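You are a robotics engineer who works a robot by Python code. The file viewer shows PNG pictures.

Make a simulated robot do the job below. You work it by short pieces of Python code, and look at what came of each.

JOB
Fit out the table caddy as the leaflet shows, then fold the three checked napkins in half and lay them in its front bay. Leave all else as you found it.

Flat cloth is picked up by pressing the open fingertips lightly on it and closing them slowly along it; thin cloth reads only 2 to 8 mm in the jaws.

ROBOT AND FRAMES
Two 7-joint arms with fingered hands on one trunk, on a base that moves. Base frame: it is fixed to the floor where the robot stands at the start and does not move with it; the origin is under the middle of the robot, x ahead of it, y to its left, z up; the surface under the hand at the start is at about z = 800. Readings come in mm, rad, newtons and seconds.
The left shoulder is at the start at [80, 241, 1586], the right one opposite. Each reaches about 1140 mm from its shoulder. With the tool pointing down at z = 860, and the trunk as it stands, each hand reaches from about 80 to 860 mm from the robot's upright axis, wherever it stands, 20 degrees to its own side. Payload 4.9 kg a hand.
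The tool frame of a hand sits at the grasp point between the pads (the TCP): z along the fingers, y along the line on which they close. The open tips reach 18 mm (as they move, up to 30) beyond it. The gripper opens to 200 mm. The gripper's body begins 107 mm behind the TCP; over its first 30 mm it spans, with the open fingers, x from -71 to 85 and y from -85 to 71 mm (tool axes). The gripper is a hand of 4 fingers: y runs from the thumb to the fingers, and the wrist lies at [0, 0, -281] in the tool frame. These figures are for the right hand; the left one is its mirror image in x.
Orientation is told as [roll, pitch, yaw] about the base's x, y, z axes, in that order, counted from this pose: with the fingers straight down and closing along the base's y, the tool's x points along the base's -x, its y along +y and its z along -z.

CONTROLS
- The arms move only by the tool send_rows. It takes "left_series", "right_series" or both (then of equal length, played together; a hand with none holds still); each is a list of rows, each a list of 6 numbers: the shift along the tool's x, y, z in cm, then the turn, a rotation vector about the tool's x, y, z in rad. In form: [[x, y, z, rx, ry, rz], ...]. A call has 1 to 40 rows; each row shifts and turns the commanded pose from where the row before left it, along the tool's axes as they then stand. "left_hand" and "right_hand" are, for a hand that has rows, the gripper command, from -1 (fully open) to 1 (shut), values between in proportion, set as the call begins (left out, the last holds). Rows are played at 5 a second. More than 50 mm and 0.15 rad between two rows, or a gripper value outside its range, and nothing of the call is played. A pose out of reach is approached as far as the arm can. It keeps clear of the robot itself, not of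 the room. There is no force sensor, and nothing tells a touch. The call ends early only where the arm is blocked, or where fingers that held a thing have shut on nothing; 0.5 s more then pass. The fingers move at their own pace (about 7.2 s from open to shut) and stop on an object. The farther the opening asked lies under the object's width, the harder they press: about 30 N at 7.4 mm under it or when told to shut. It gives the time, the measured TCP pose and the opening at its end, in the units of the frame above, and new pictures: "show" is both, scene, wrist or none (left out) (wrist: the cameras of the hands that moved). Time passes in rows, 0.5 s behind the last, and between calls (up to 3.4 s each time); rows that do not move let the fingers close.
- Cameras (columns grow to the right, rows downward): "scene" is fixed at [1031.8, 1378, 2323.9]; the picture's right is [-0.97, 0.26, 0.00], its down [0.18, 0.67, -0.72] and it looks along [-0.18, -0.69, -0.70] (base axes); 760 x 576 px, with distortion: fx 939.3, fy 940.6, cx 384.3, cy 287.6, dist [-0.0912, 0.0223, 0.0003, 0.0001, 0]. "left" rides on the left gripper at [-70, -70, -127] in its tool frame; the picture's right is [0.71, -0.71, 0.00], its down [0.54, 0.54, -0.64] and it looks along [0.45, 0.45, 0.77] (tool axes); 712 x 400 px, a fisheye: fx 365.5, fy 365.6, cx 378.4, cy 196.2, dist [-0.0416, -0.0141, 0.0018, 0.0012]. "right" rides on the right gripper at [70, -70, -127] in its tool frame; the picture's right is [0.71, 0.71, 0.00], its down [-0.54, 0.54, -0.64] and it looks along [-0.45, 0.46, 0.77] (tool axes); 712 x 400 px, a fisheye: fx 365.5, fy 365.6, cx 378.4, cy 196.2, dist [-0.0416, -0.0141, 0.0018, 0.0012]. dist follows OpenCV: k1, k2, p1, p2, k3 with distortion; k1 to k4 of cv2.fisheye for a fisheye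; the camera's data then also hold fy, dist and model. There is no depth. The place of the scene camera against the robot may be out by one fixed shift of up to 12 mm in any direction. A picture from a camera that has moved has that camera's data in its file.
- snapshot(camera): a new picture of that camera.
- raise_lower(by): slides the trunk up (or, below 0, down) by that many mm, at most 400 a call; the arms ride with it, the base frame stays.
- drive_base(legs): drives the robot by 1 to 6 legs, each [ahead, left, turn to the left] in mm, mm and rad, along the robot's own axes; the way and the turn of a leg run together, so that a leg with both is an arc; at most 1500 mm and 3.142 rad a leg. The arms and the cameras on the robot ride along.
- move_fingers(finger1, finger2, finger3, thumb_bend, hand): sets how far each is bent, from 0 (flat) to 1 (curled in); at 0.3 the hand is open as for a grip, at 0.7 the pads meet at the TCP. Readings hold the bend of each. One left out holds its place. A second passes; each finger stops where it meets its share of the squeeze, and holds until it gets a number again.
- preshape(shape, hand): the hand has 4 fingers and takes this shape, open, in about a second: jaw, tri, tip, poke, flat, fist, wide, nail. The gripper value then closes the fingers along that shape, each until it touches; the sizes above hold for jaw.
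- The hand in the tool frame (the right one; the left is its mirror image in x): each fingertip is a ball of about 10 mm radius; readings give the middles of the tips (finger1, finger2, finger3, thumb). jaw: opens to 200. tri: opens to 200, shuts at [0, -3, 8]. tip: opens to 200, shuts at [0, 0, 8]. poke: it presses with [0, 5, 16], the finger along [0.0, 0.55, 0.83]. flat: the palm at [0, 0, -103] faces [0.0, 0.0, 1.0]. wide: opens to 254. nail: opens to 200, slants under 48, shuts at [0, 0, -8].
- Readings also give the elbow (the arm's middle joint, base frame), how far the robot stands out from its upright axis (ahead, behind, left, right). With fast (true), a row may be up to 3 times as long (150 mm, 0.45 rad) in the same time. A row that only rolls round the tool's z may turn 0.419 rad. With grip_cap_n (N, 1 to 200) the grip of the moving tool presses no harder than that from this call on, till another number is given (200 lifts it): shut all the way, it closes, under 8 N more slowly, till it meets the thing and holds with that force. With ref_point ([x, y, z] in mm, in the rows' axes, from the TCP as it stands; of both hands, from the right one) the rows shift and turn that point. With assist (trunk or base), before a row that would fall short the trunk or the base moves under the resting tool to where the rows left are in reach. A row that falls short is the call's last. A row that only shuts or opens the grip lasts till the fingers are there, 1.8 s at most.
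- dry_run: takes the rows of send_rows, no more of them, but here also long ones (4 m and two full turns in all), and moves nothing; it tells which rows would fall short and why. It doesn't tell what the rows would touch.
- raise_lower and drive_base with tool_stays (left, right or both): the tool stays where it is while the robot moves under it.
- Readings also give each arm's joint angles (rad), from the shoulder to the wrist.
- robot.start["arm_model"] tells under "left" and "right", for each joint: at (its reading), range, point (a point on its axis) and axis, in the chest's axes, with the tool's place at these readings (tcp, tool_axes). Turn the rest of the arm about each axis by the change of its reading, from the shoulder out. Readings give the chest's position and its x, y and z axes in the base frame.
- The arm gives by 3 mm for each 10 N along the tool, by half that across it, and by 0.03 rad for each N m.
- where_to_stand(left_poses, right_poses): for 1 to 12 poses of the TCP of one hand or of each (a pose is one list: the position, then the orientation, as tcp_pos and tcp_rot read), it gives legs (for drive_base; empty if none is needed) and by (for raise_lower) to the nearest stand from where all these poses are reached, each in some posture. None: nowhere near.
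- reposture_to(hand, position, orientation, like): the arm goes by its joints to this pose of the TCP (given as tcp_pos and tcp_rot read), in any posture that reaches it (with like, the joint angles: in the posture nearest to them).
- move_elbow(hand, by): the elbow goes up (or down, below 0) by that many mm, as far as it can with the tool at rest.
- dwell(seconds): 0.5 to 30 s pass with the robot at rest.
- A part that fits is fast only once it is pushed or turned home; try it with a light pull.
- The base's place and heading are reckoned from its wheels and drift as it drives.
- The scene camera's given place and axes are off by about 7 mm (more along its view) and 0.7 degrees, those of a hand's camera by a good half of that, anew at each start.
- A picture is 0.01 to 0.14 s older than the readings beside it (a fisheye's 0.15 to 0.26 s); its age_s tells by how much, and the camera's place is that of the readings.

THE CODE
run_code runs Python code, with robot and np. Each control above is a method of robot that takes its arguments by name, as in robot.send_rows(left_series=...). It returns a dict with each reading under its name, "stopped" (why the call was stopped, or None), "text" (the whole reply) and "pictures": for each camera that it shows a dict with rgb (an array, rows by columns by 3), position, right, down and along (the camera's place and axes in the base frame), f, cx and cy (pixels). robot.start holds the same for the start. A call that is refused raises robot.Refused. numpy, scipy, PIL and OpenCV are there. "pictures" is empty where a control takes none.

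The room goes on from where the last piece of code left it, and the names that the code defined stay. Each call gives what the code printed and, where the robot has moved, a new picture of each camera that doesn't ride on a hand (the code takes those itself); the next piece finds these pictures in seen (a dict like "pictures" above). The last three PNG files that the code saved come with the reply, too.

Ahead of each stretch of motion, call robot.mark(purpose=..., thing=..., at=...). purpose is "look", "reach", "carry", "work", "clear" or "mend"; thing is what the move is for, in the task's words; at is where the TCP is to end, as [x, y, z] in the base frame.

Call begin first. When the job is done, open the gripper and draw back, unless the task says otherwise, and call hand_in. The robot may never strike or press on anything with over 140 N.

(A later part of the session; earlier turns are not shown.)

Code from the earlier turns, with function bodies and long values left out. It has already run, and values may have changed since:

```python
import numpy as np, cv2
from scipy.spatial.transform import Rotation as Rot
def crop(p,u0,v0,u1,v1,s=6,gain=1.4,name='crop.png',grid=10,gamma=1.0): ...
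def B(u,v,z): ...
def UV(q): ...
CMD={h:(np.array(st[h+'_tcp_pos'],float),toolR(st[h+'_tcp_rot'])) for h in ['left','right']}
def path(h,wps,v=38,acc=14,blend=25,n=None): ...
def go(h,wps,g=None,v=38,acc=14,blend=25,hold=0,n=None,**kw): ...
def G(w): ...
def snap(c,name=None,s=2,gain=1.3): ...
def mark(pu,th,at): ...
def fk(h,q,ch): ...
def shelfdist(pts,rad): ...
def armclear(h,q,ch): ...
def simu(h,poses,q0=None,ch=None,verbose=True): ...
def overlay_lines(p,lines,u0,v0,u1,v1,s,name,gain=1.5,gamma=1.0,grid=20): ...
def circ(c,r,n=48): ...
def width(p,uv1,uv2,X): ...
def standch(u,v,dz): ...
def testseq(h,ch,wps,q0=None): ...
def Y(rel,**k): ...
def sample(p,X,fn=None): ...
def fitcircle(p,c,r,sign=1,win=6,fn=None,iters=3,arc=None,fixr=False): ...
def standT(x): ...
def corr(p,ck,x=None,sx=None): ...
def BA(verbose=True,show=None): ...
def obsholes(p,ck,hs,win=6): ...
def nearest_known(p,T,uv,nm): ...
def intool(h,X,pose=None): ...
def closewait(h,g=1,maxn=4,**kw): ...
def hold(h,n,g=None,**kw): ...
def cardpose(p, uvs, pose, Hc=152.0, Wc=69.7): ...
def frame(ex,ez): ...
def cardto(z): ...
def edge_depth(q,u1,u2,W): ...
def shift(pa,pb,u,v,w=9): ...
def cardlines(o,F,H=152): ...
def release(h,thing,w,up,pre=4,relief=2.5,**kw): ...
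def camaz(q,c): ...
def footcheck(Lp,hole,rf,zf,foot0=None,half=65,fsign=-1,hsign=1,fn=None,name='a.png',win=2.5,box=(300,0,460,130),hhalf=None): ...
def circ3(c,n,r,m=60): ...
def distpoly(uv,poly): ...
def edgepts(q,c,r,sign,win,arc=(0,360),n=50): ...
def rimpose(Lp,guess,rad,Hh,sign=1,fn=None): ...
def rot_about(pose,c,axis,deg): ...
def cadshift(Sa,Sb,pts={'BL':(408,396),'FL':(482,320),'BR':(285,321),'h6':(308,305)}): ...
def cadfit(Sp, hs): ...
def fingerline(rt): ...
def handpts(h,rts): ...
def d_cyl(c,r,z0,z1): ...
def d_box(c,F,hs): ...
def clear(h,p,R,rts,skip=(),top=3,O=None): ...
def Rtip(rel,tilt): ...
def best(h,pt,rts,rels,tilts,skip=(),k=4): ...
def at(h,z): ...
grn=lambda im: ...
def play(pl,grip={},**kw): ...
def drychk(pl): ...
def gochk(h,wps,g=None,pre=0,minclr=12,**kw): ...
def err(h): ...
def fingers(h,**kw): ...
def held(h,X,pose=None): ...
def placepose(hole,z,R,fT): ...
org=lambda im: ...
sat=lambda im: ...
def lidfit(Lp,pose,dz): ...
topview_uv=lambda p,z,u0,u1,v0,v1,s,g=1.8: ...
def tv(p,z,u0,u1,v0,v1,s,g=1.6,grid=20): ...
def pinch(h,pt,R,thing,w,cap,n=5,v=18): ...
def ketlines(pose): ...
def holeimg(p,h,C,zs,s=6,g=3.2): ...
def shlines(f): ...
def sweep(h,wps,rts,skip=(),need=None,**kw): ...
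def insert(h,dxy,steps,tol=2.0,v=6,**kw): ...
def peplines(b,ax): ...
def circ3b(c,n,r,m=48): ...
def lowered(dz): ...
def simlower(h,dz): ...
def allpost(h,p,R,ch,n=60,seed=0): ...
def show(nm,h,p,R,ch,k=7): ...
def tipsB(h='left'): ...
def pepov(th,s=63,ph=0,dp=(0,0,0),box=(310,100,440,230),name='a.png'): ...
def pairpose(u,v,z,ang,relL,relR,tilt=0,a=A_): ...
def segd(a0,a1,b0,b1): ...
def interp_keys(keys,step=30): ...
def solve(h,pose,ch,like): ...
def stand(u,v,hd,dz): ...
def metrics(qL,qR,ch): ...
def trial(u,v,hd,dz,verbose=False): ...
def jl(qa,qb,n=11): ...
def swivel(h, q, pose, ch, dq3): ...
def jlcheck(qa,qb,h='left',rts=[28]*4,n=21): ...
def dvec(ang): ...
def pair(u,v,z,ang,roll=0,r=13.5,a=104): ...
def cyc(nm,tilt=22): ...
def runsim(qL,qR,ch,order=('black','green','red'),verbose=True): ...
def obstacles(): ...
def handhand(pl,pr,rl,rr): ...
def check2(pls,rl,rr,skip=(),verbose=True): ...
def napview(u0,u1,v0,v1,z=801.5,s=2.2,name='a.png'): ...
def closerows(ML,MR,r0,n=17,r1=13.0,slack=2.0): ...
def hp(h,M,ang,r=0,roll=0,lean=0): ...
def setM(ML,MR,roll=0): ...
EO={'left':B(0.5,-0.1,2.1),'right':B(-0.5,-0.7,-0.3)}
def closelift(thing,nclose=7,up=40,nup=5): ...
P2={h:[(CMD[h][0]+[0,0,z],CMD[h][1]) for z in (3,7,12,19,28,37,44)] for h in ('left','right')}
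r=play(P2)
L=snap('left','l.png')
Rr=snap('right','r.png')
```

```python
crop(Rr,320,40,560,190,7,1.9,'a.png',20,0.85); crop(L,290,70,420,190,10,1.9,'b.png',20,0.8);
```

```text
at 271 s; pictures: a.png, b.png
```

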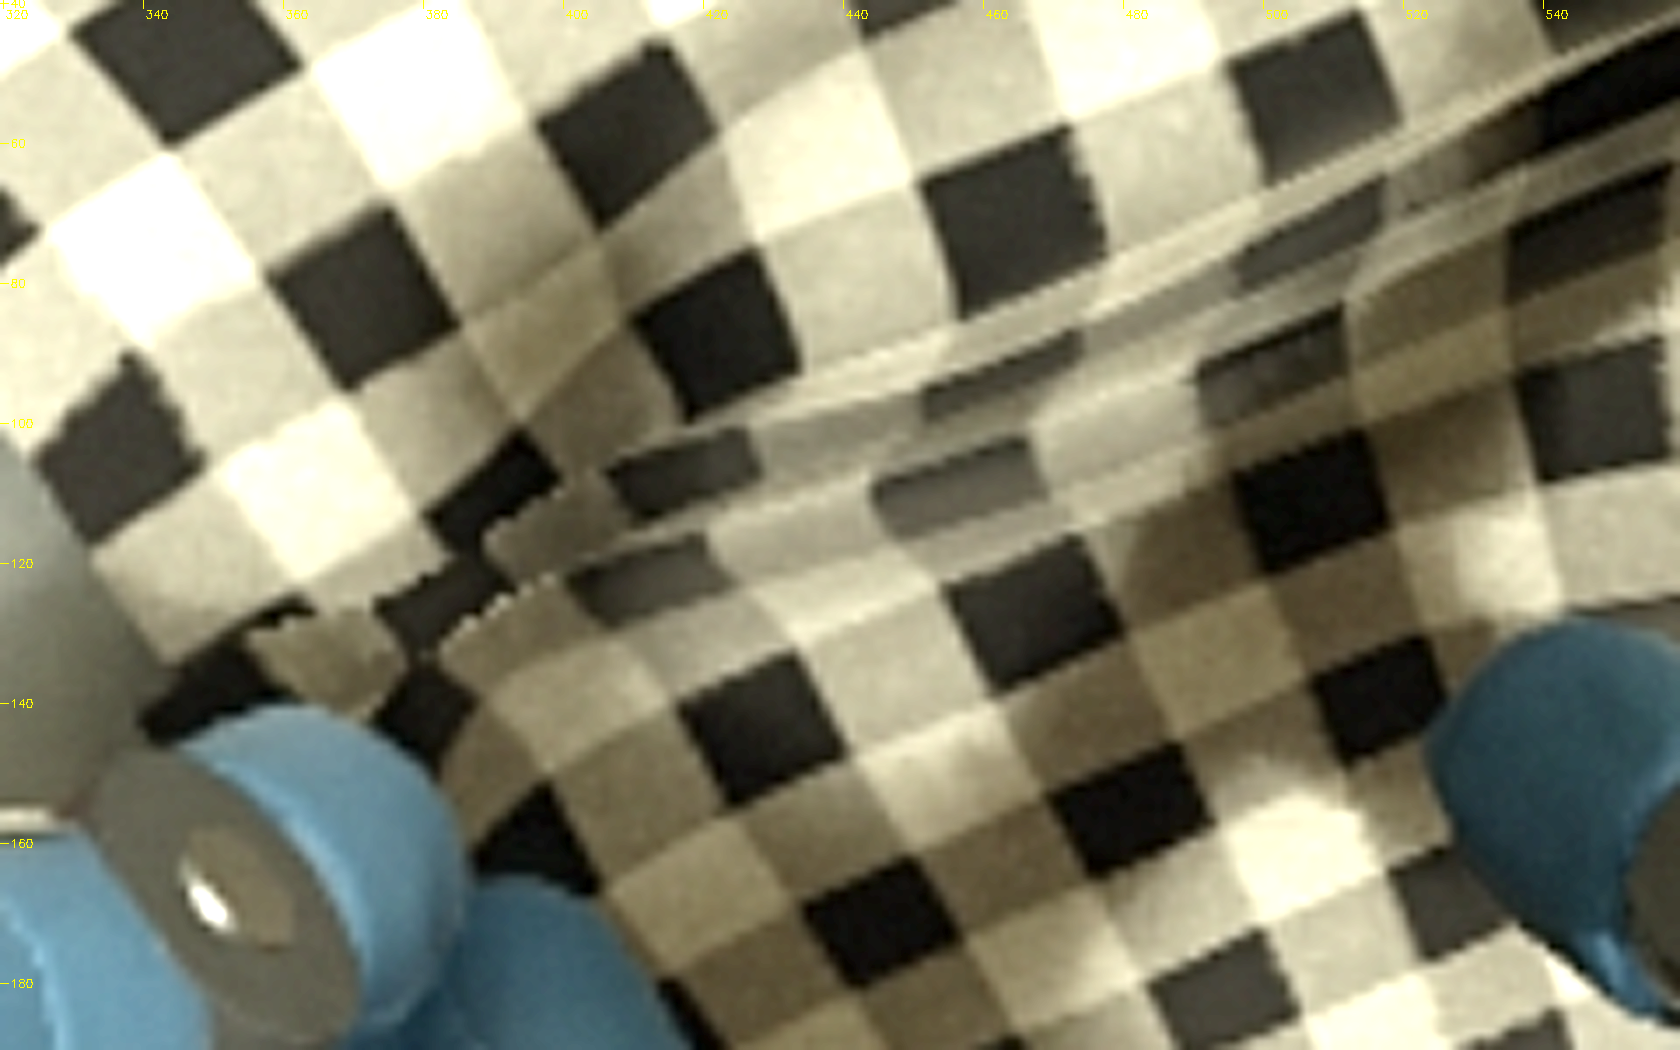

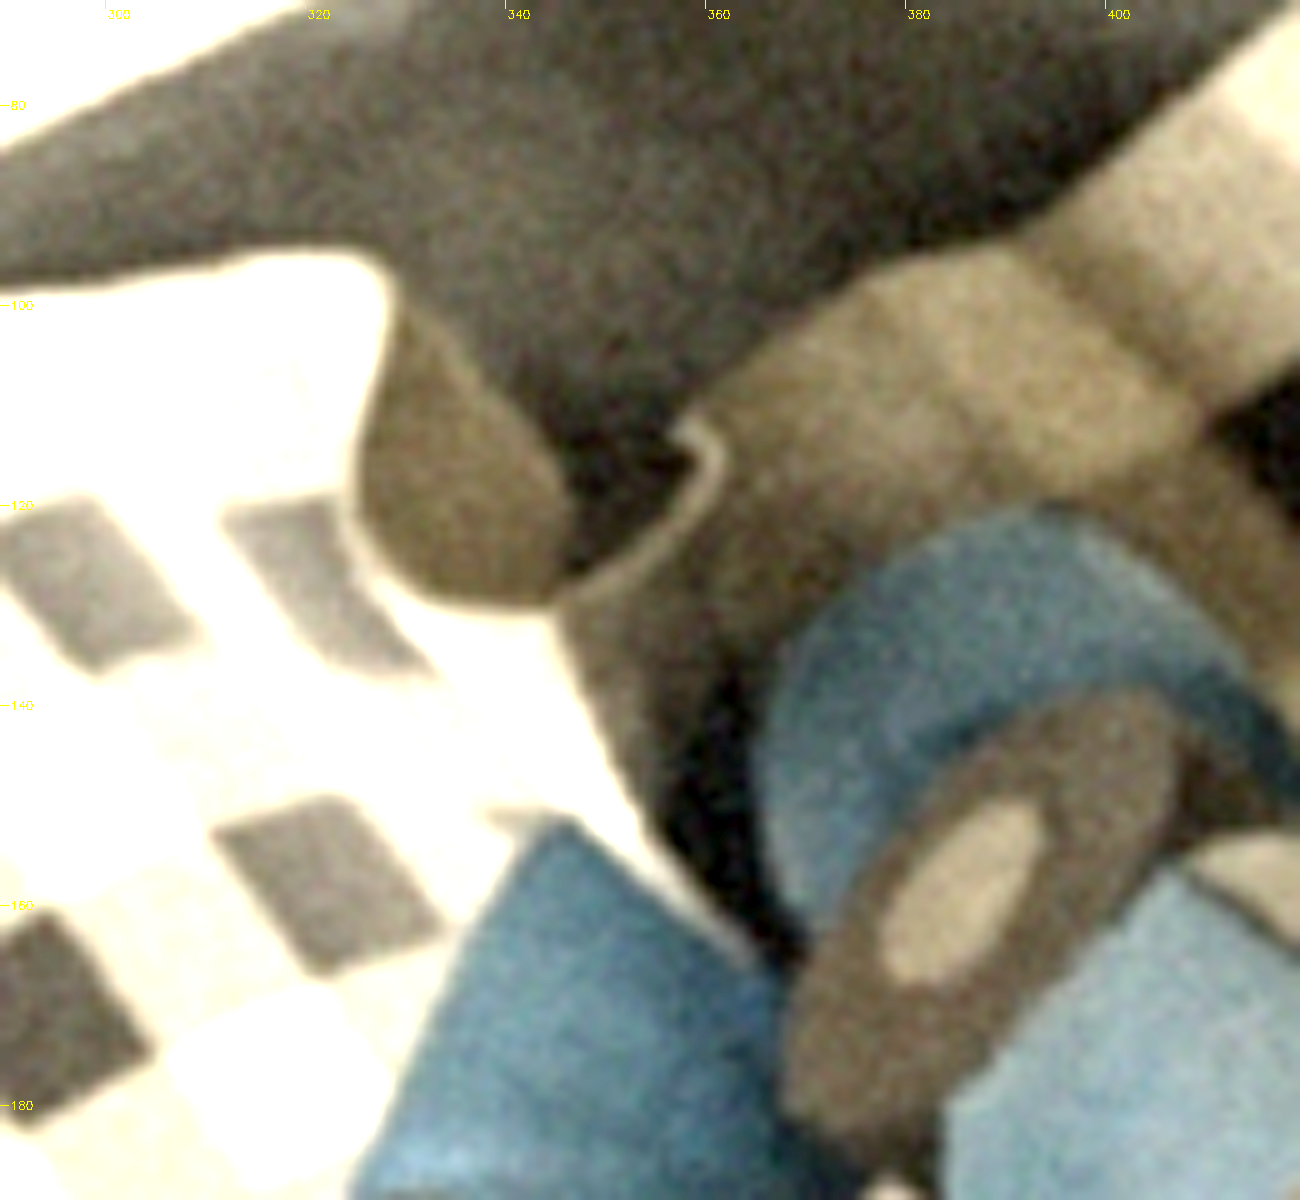

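```python
def thumbpose(T,rel,tilt,r=41):
    R=Y(rel); R=Rot.from_rotvec(R[:,0]*np.radians(tilt)).as_matrix()@R
    return (np.array(T)-R@[0,-r,8]-EO['right'],R)
for t in (6,-6):
    p,R=thumbpose(B(259,596,809.5),-66,t); print(t,UV(p+R@[0,41,8]).round(1))
tl=6 if UV((lambda x:x[0]+x[1]@[0,41,8])(thumbpose(B(259,596,809.5),-66,6)))[2]>812 else -6
w0=thumbpose(B(259,596,850),-66,tl); w1=thumbpose(B(259,596,809.3),-66,tl); w2=thumbpose(B(268,549,809.3),-77,tl); w3=thumbpose(B(268,549,809.3),-77,0)
keep=CMD['right']; ps=path('right',[w0],n=3); CMD['right']=w0; ps+=path('right',[w1],n=5); CMD['right']=w1; ps+=path('right',[w2],n=7); CMD['right']=w2; ps+=path('right',[w3],n=2); CMD['right']=keep
check2({'right':ps},[116,10,116,10],[None,41,None,41],skip=('table',))
mark('mend','black napkin',w3[0])
r=play({'right':ps},{'right':G(62)}); print(r['right_fingertips'],UV(tipsB('right')).round(1))
```

```text
6 [226.3 671.2 801.2]
-6 [226.3 671.2 818.4]
rows 17 {'left': ((36.2, 'mat', 'f1'), 0), 'right': ((68.9, 'mat', 'f1'), 7)} hands ((5.8, 'f2', 'f1'), 3) 
 shelf 115 93 ikerr 0.0 arms/trunk [ 69.  94. 280.] 
 end [-0.48  0.67 -0.46  1.09  0.28 -1.7  -1.89] [ 1.24  0.96 -1.79  1.6   0.94 -1.41  0.26]
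right t 275.2 uvz [258.3 589.4 819.3] rpy [   0.    -0.1 -131.8] err [-1.  -0.3  1.7] 0.13 w 61.4 bend [0.0, 0.58, 0.0, 0.58] elbow [ 418.  214. 1192.] q [ 1.25  0.96 -1.79  1.61  0.94 -1.41  0.27]
[[143.9, 0.5, -11.5], [-0.1, 40.9, 8.2], [-145.8, -0.4, -13.4], [0.2, -41.1, 7.2]] [[117.9 557.6 830.5]
 [249.3 629.2 811.1]
 [400.5 621.6 833. ]
 [267.3 549.3 812.1]]
at 275 s; pictures: scene
```

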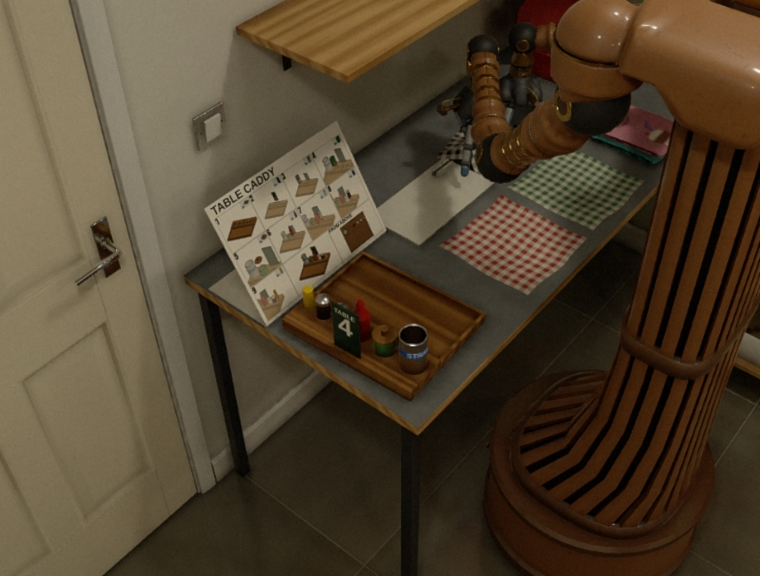

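```python
L=snap('left','l.png'); Rr=snap('right','r.png'); napview(20,340,450,780,s=2.6)
```

```text
at 275 s; pictures: l.png, r.png, a.png
```

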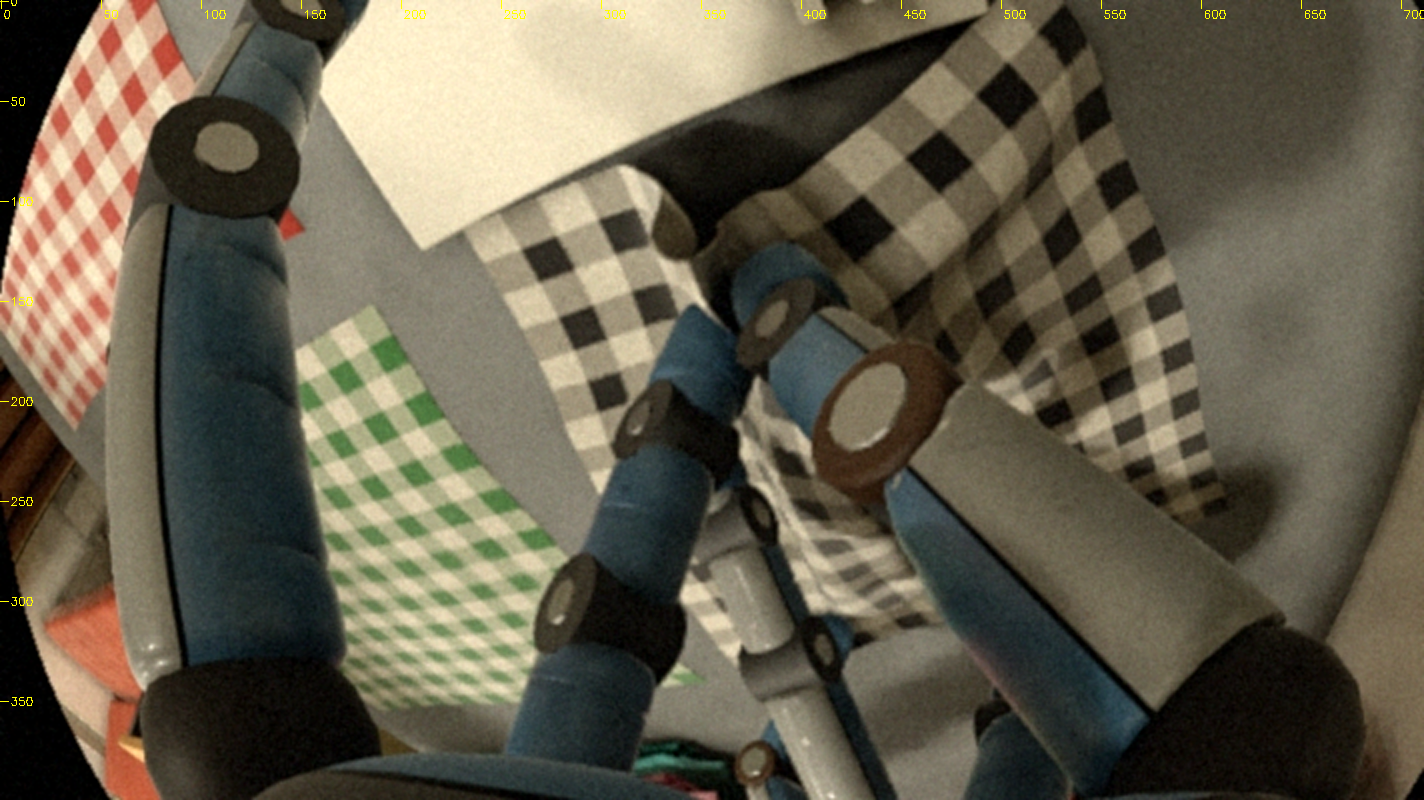

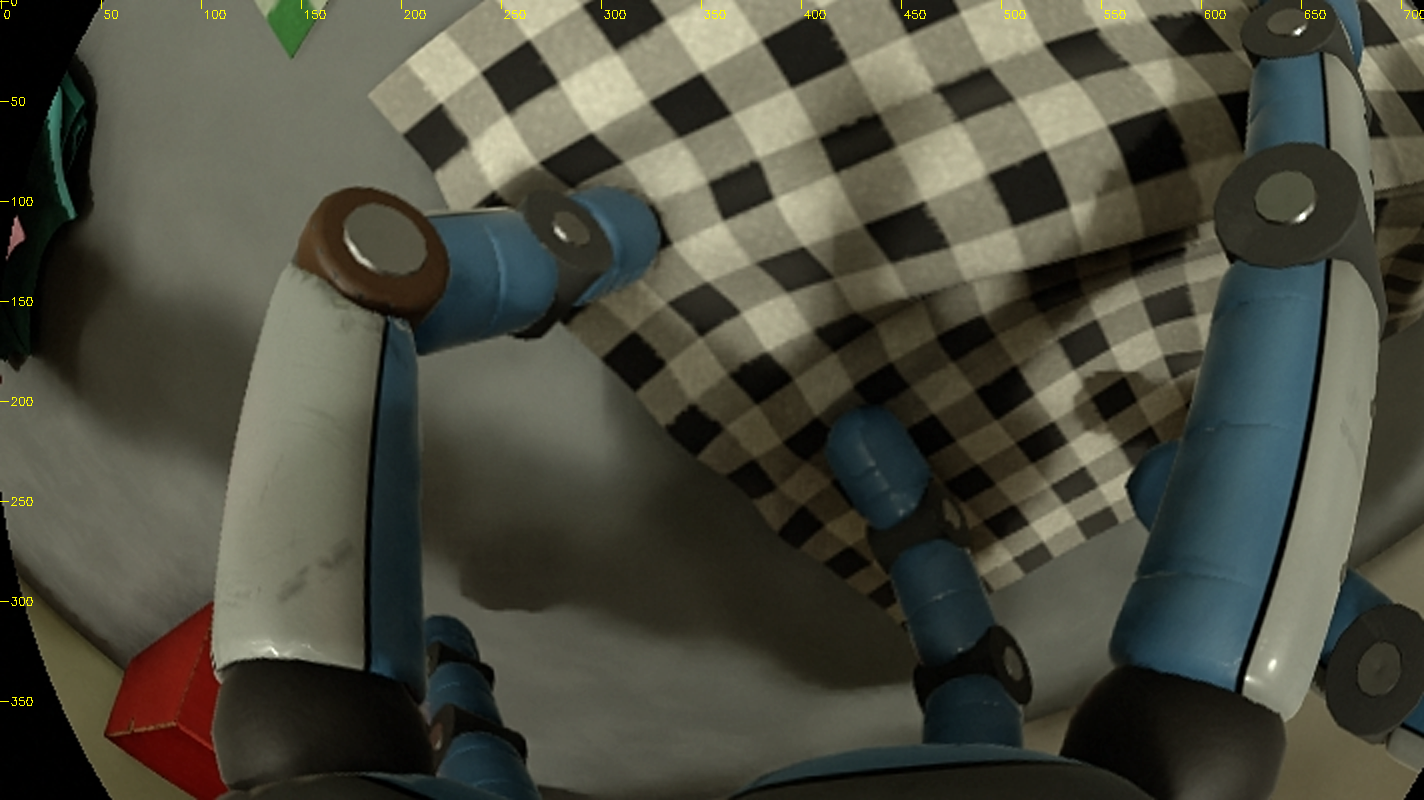

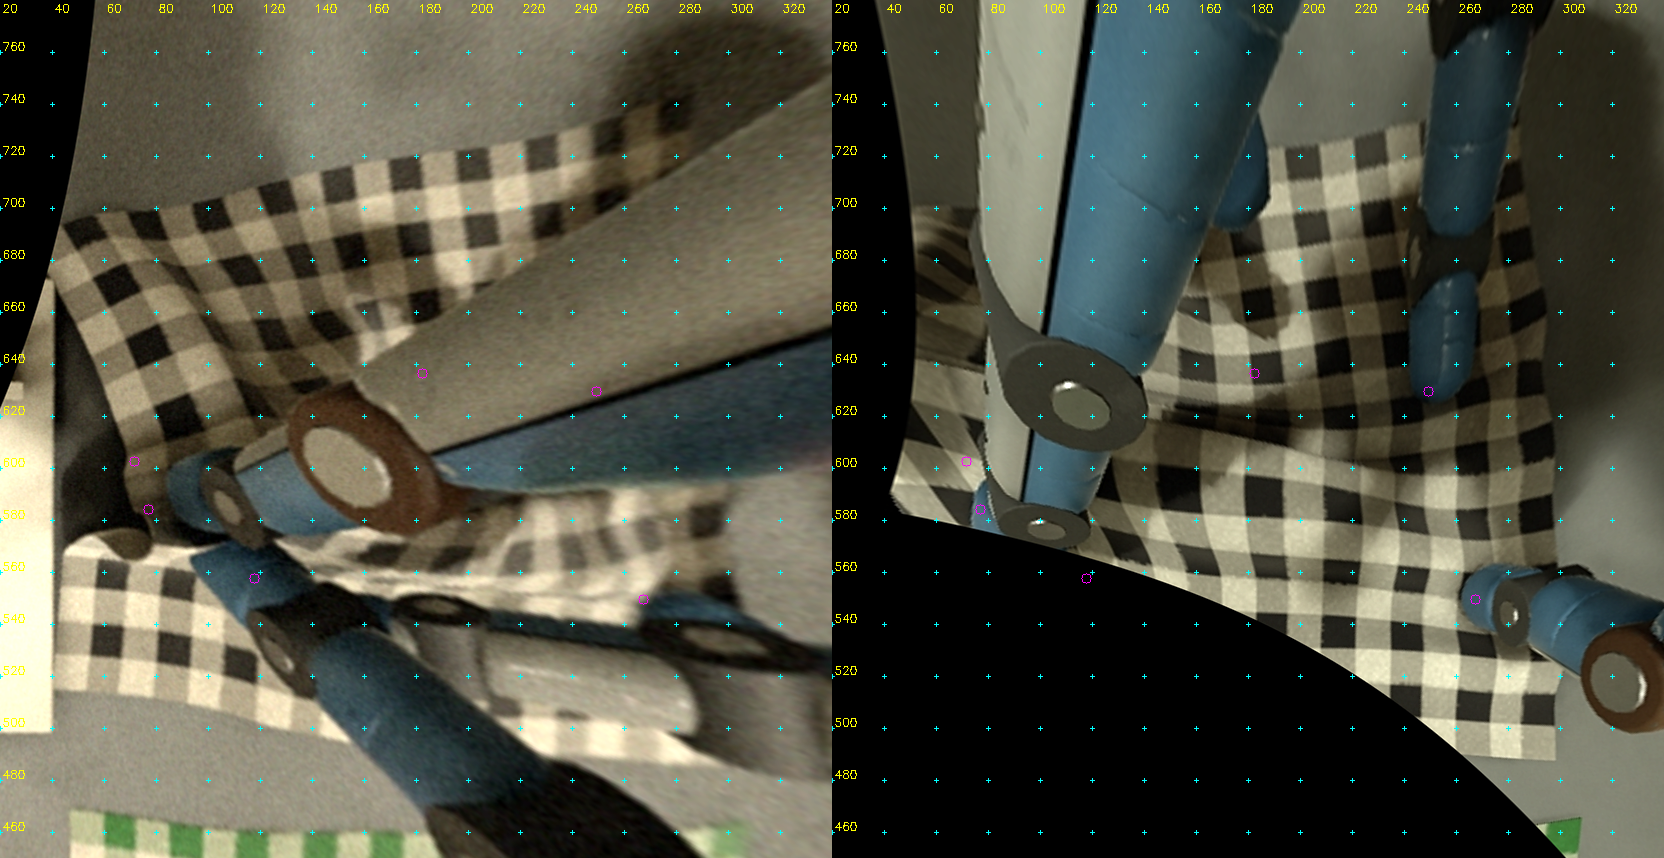

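```python
import inspect
L=snap('left','l.png'); Rr=snap('right','r.png'); S=snap('scene','s.png')
```

```text
at 275 s; pictures: l.png, r.png, s.png
```

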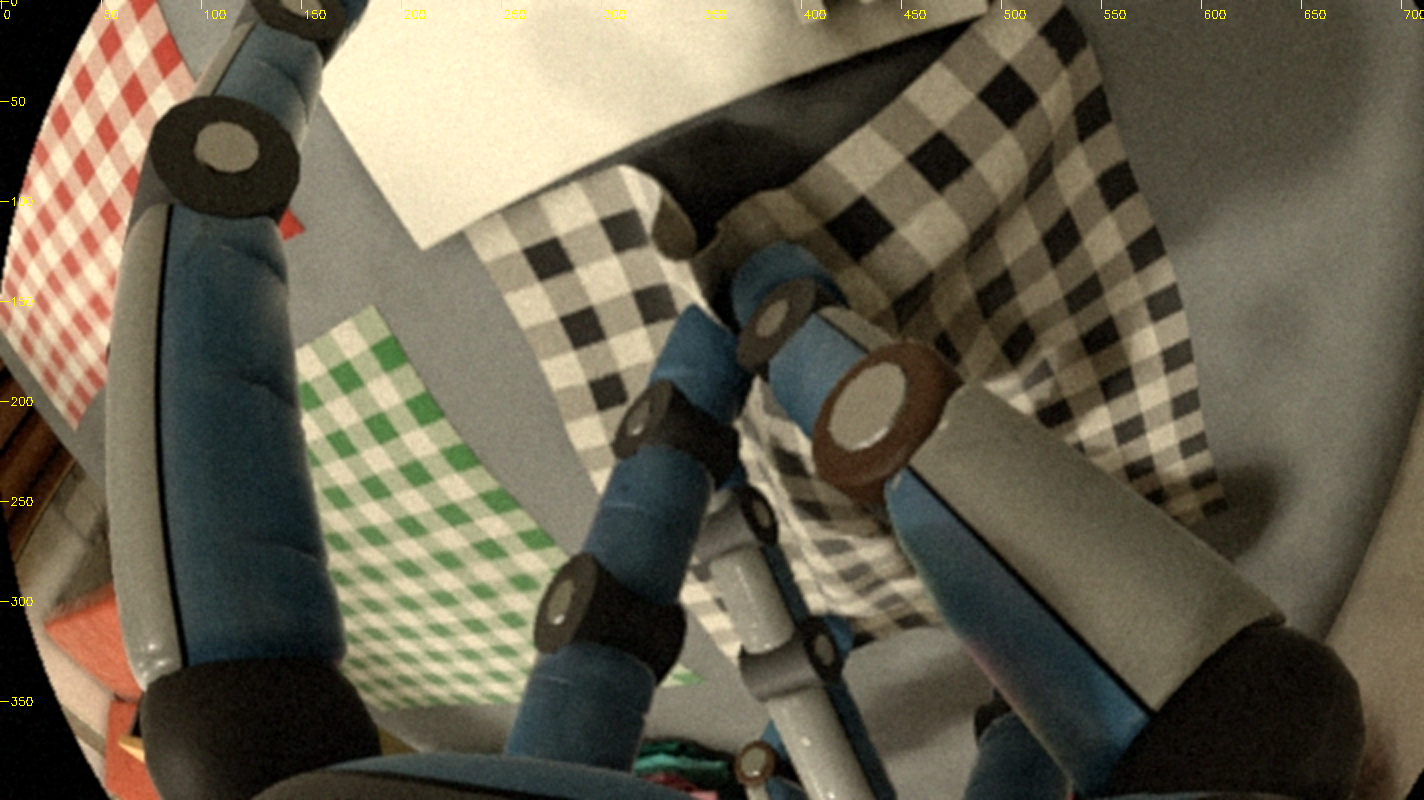

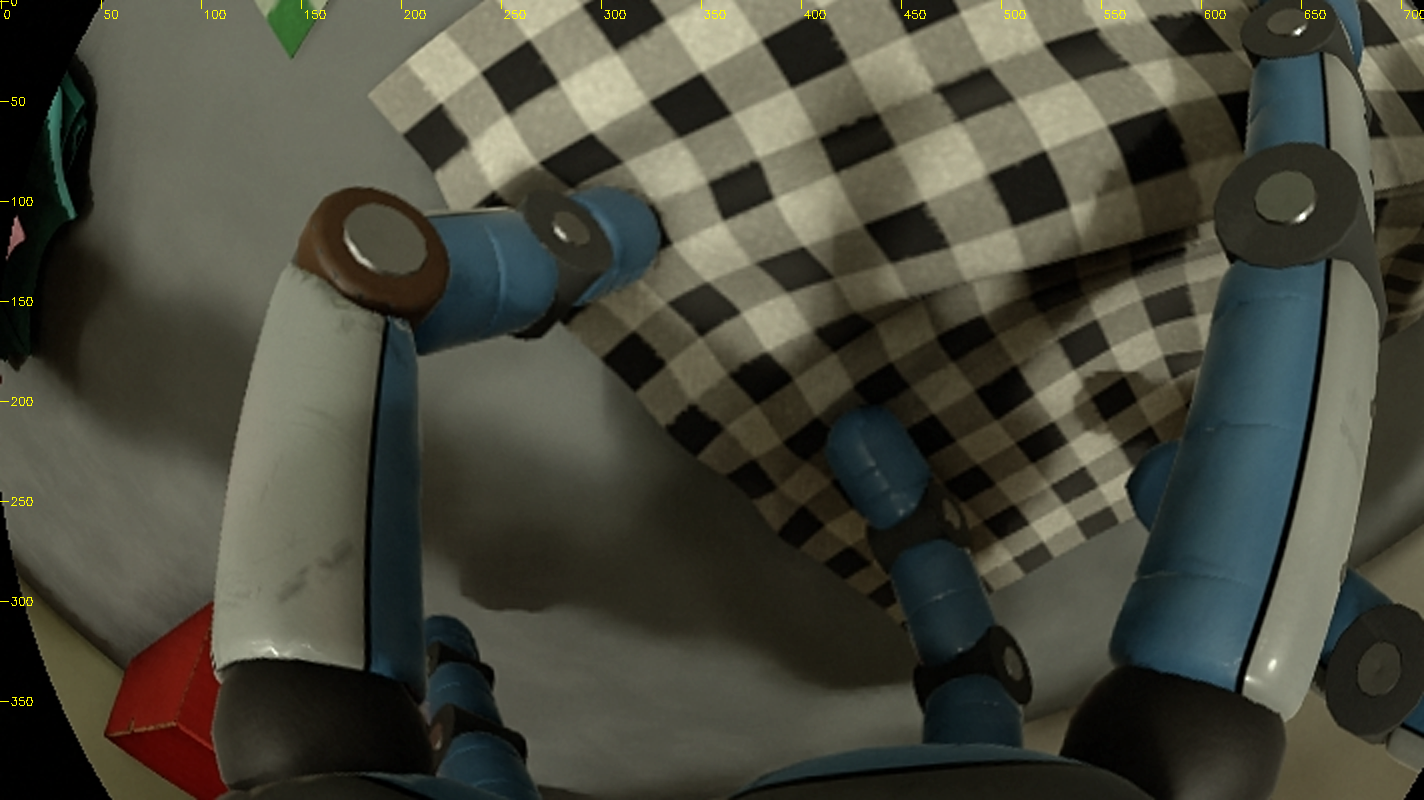

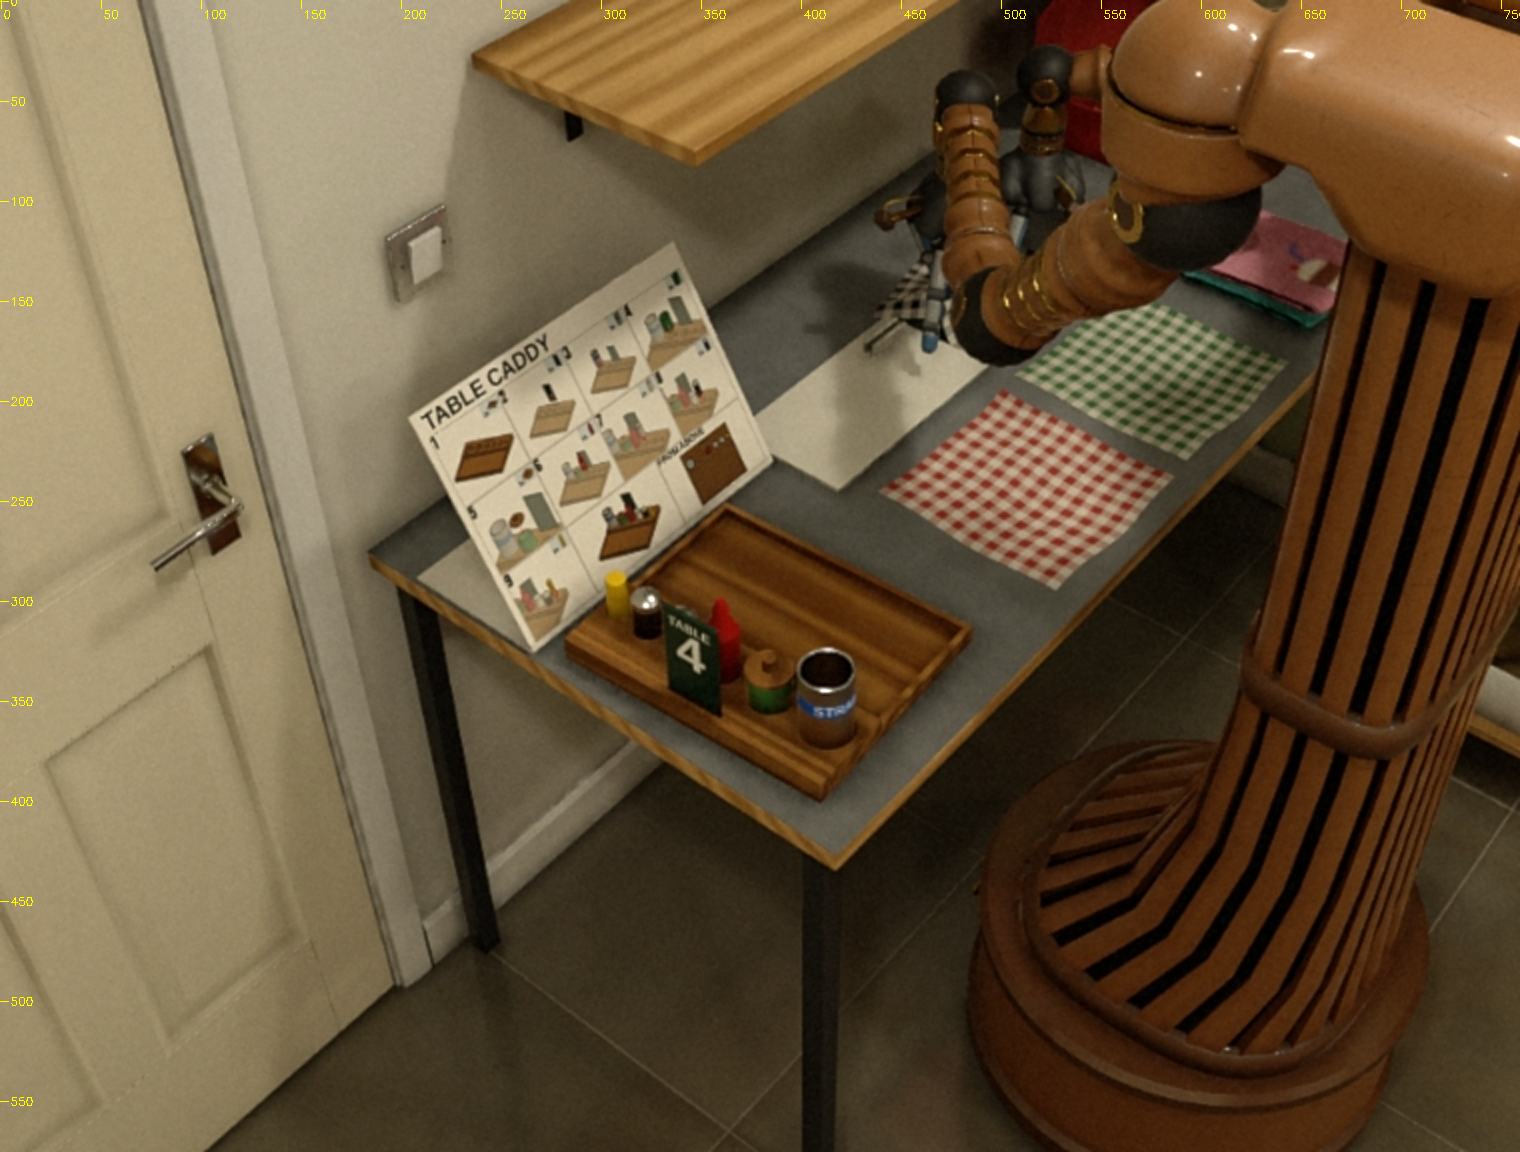

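```python
p,R=CMD['right']
mark('work','black checked napkin',p)
r=play({'right':[(p-[0,0,0.03*i],R) for i in range(1,11)]},{'right':1},grip_cap_n=12)
print(r['right_fingertips'],UV(tipsB('right')).round(1))
L=snap('left','l.png'); Rr=snap('right','r.png')
```

```text
right t 280.1 uvz [258.9 589.  818.2] rpy [   0.     0.  -131.7] err [-0.3 -0.6  0.9] 0.01 w 13.2 bend [0.26, 0.74, 0.26, 0.62] elbow [ 418.  214. 1192.] q [ 1.25  0.96 -1.8   1.61  0.94 -1.41  0.27]
[[116.2, 0.0, 6.1], [-0.3, -8.4, 4.4], [-115.8, 0.5, 5.9], [-0.5, -26.8, 7.0]] [[145.7 562.9 812.1]
 [261.1 580.9 813.8]
 [371.7 615.6 812.3]
 [265.5 563.  811.2]]
at 280 s; pictures: scene, l.png, r.png
```

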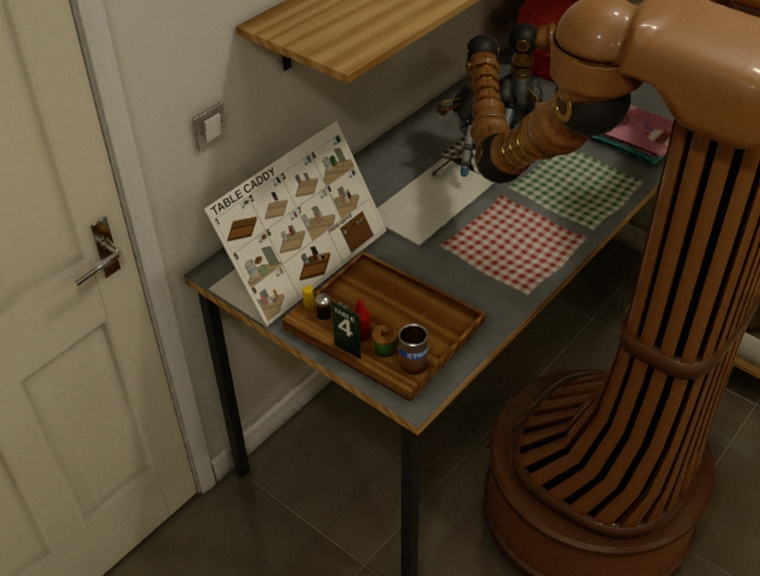

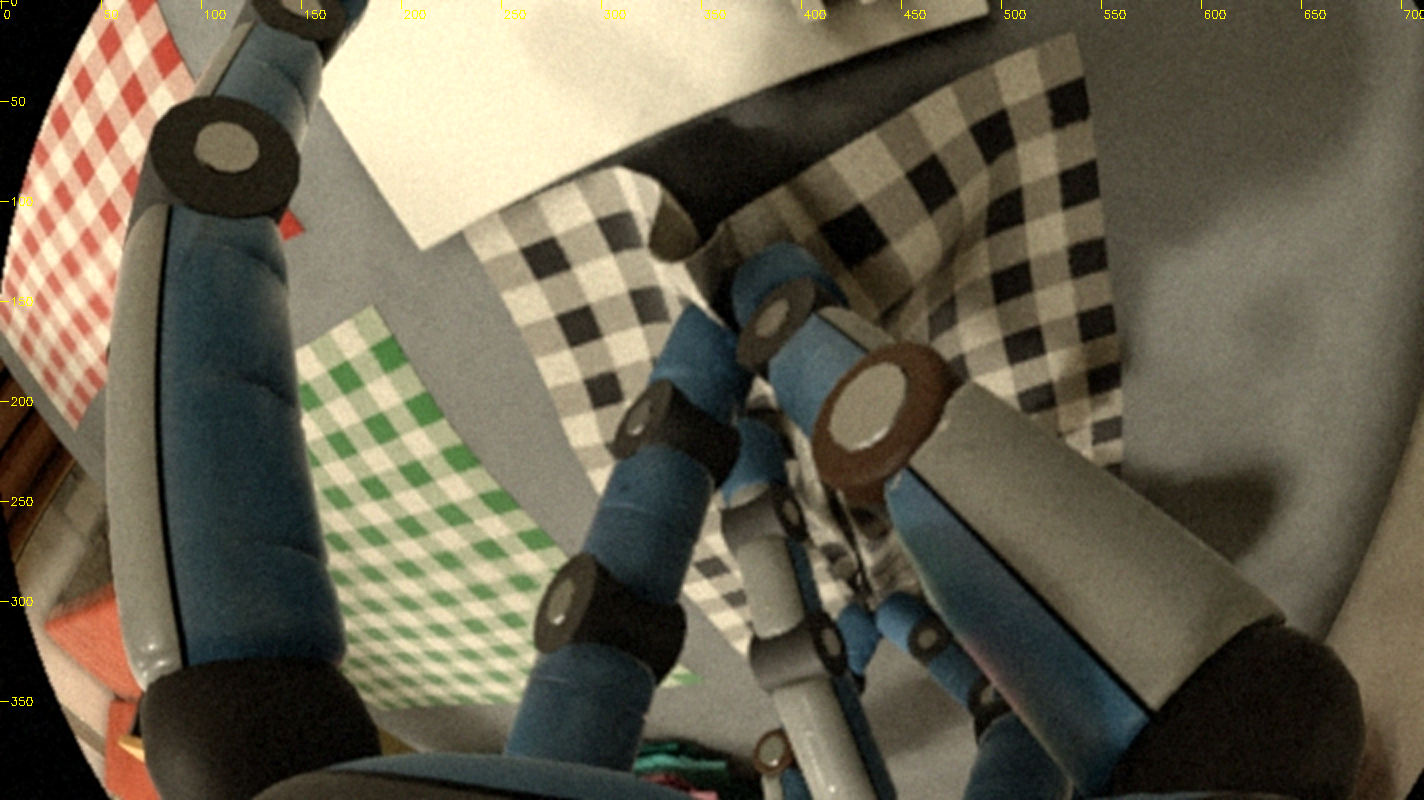

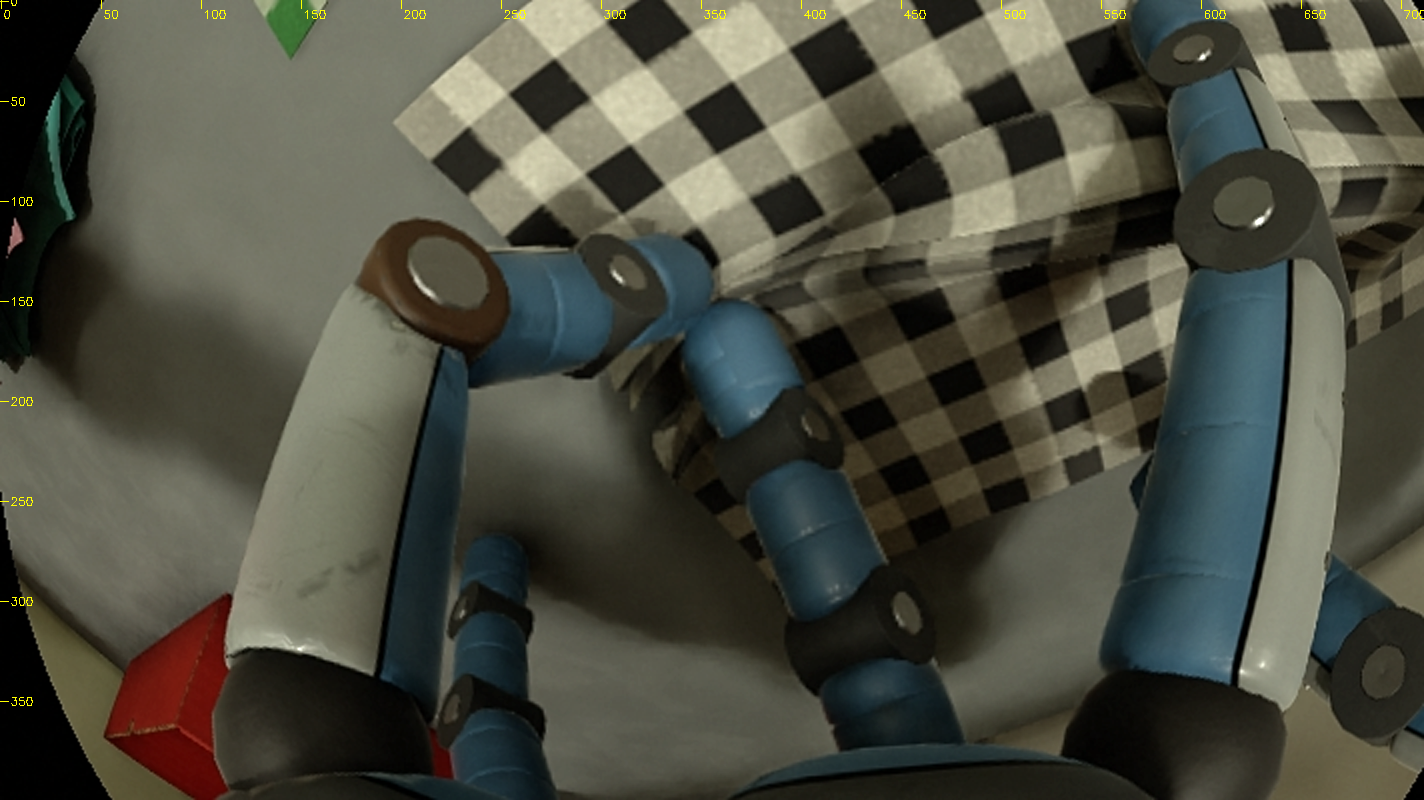

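```python
p,R=CMD['right']
mark('carry','black checked napkin',p+[0,0,44])
r=go('right',[(p+[0,0,44],R)],n=5)
print(r['right_fingertips'],UV(tipsB('right')).round(1))
L=snap('left','l.png'); Rr=snap('right','r.png')
```

```text
right t 281.4 uvz [259.4 589.5 862. ] rpy [   0.1    0.  -131.8] err [ 0.1 -0.2  0.7] 0.13 w 12.8 bend [0.26, 0.74, 0.26, 0.62] elbow [ 432.  214. 1209.] q [ 1.26  1.   -1.77  1.7   0.98 -1.47  0.3 ]
[[116.2, 0.0, 6.1], [-0.5, -9.5, 4.3], [-115.8, 0.5, 5.9], [-0.5, -26.8, 7.0]] [[146.1 563.5 855.9]
 [262.  580.3 857.7]
 [372.1 615.9 856.1]
 [265.9 563.5 854.9]]
at 282 s; pictures: scene, l.png, r.png
```

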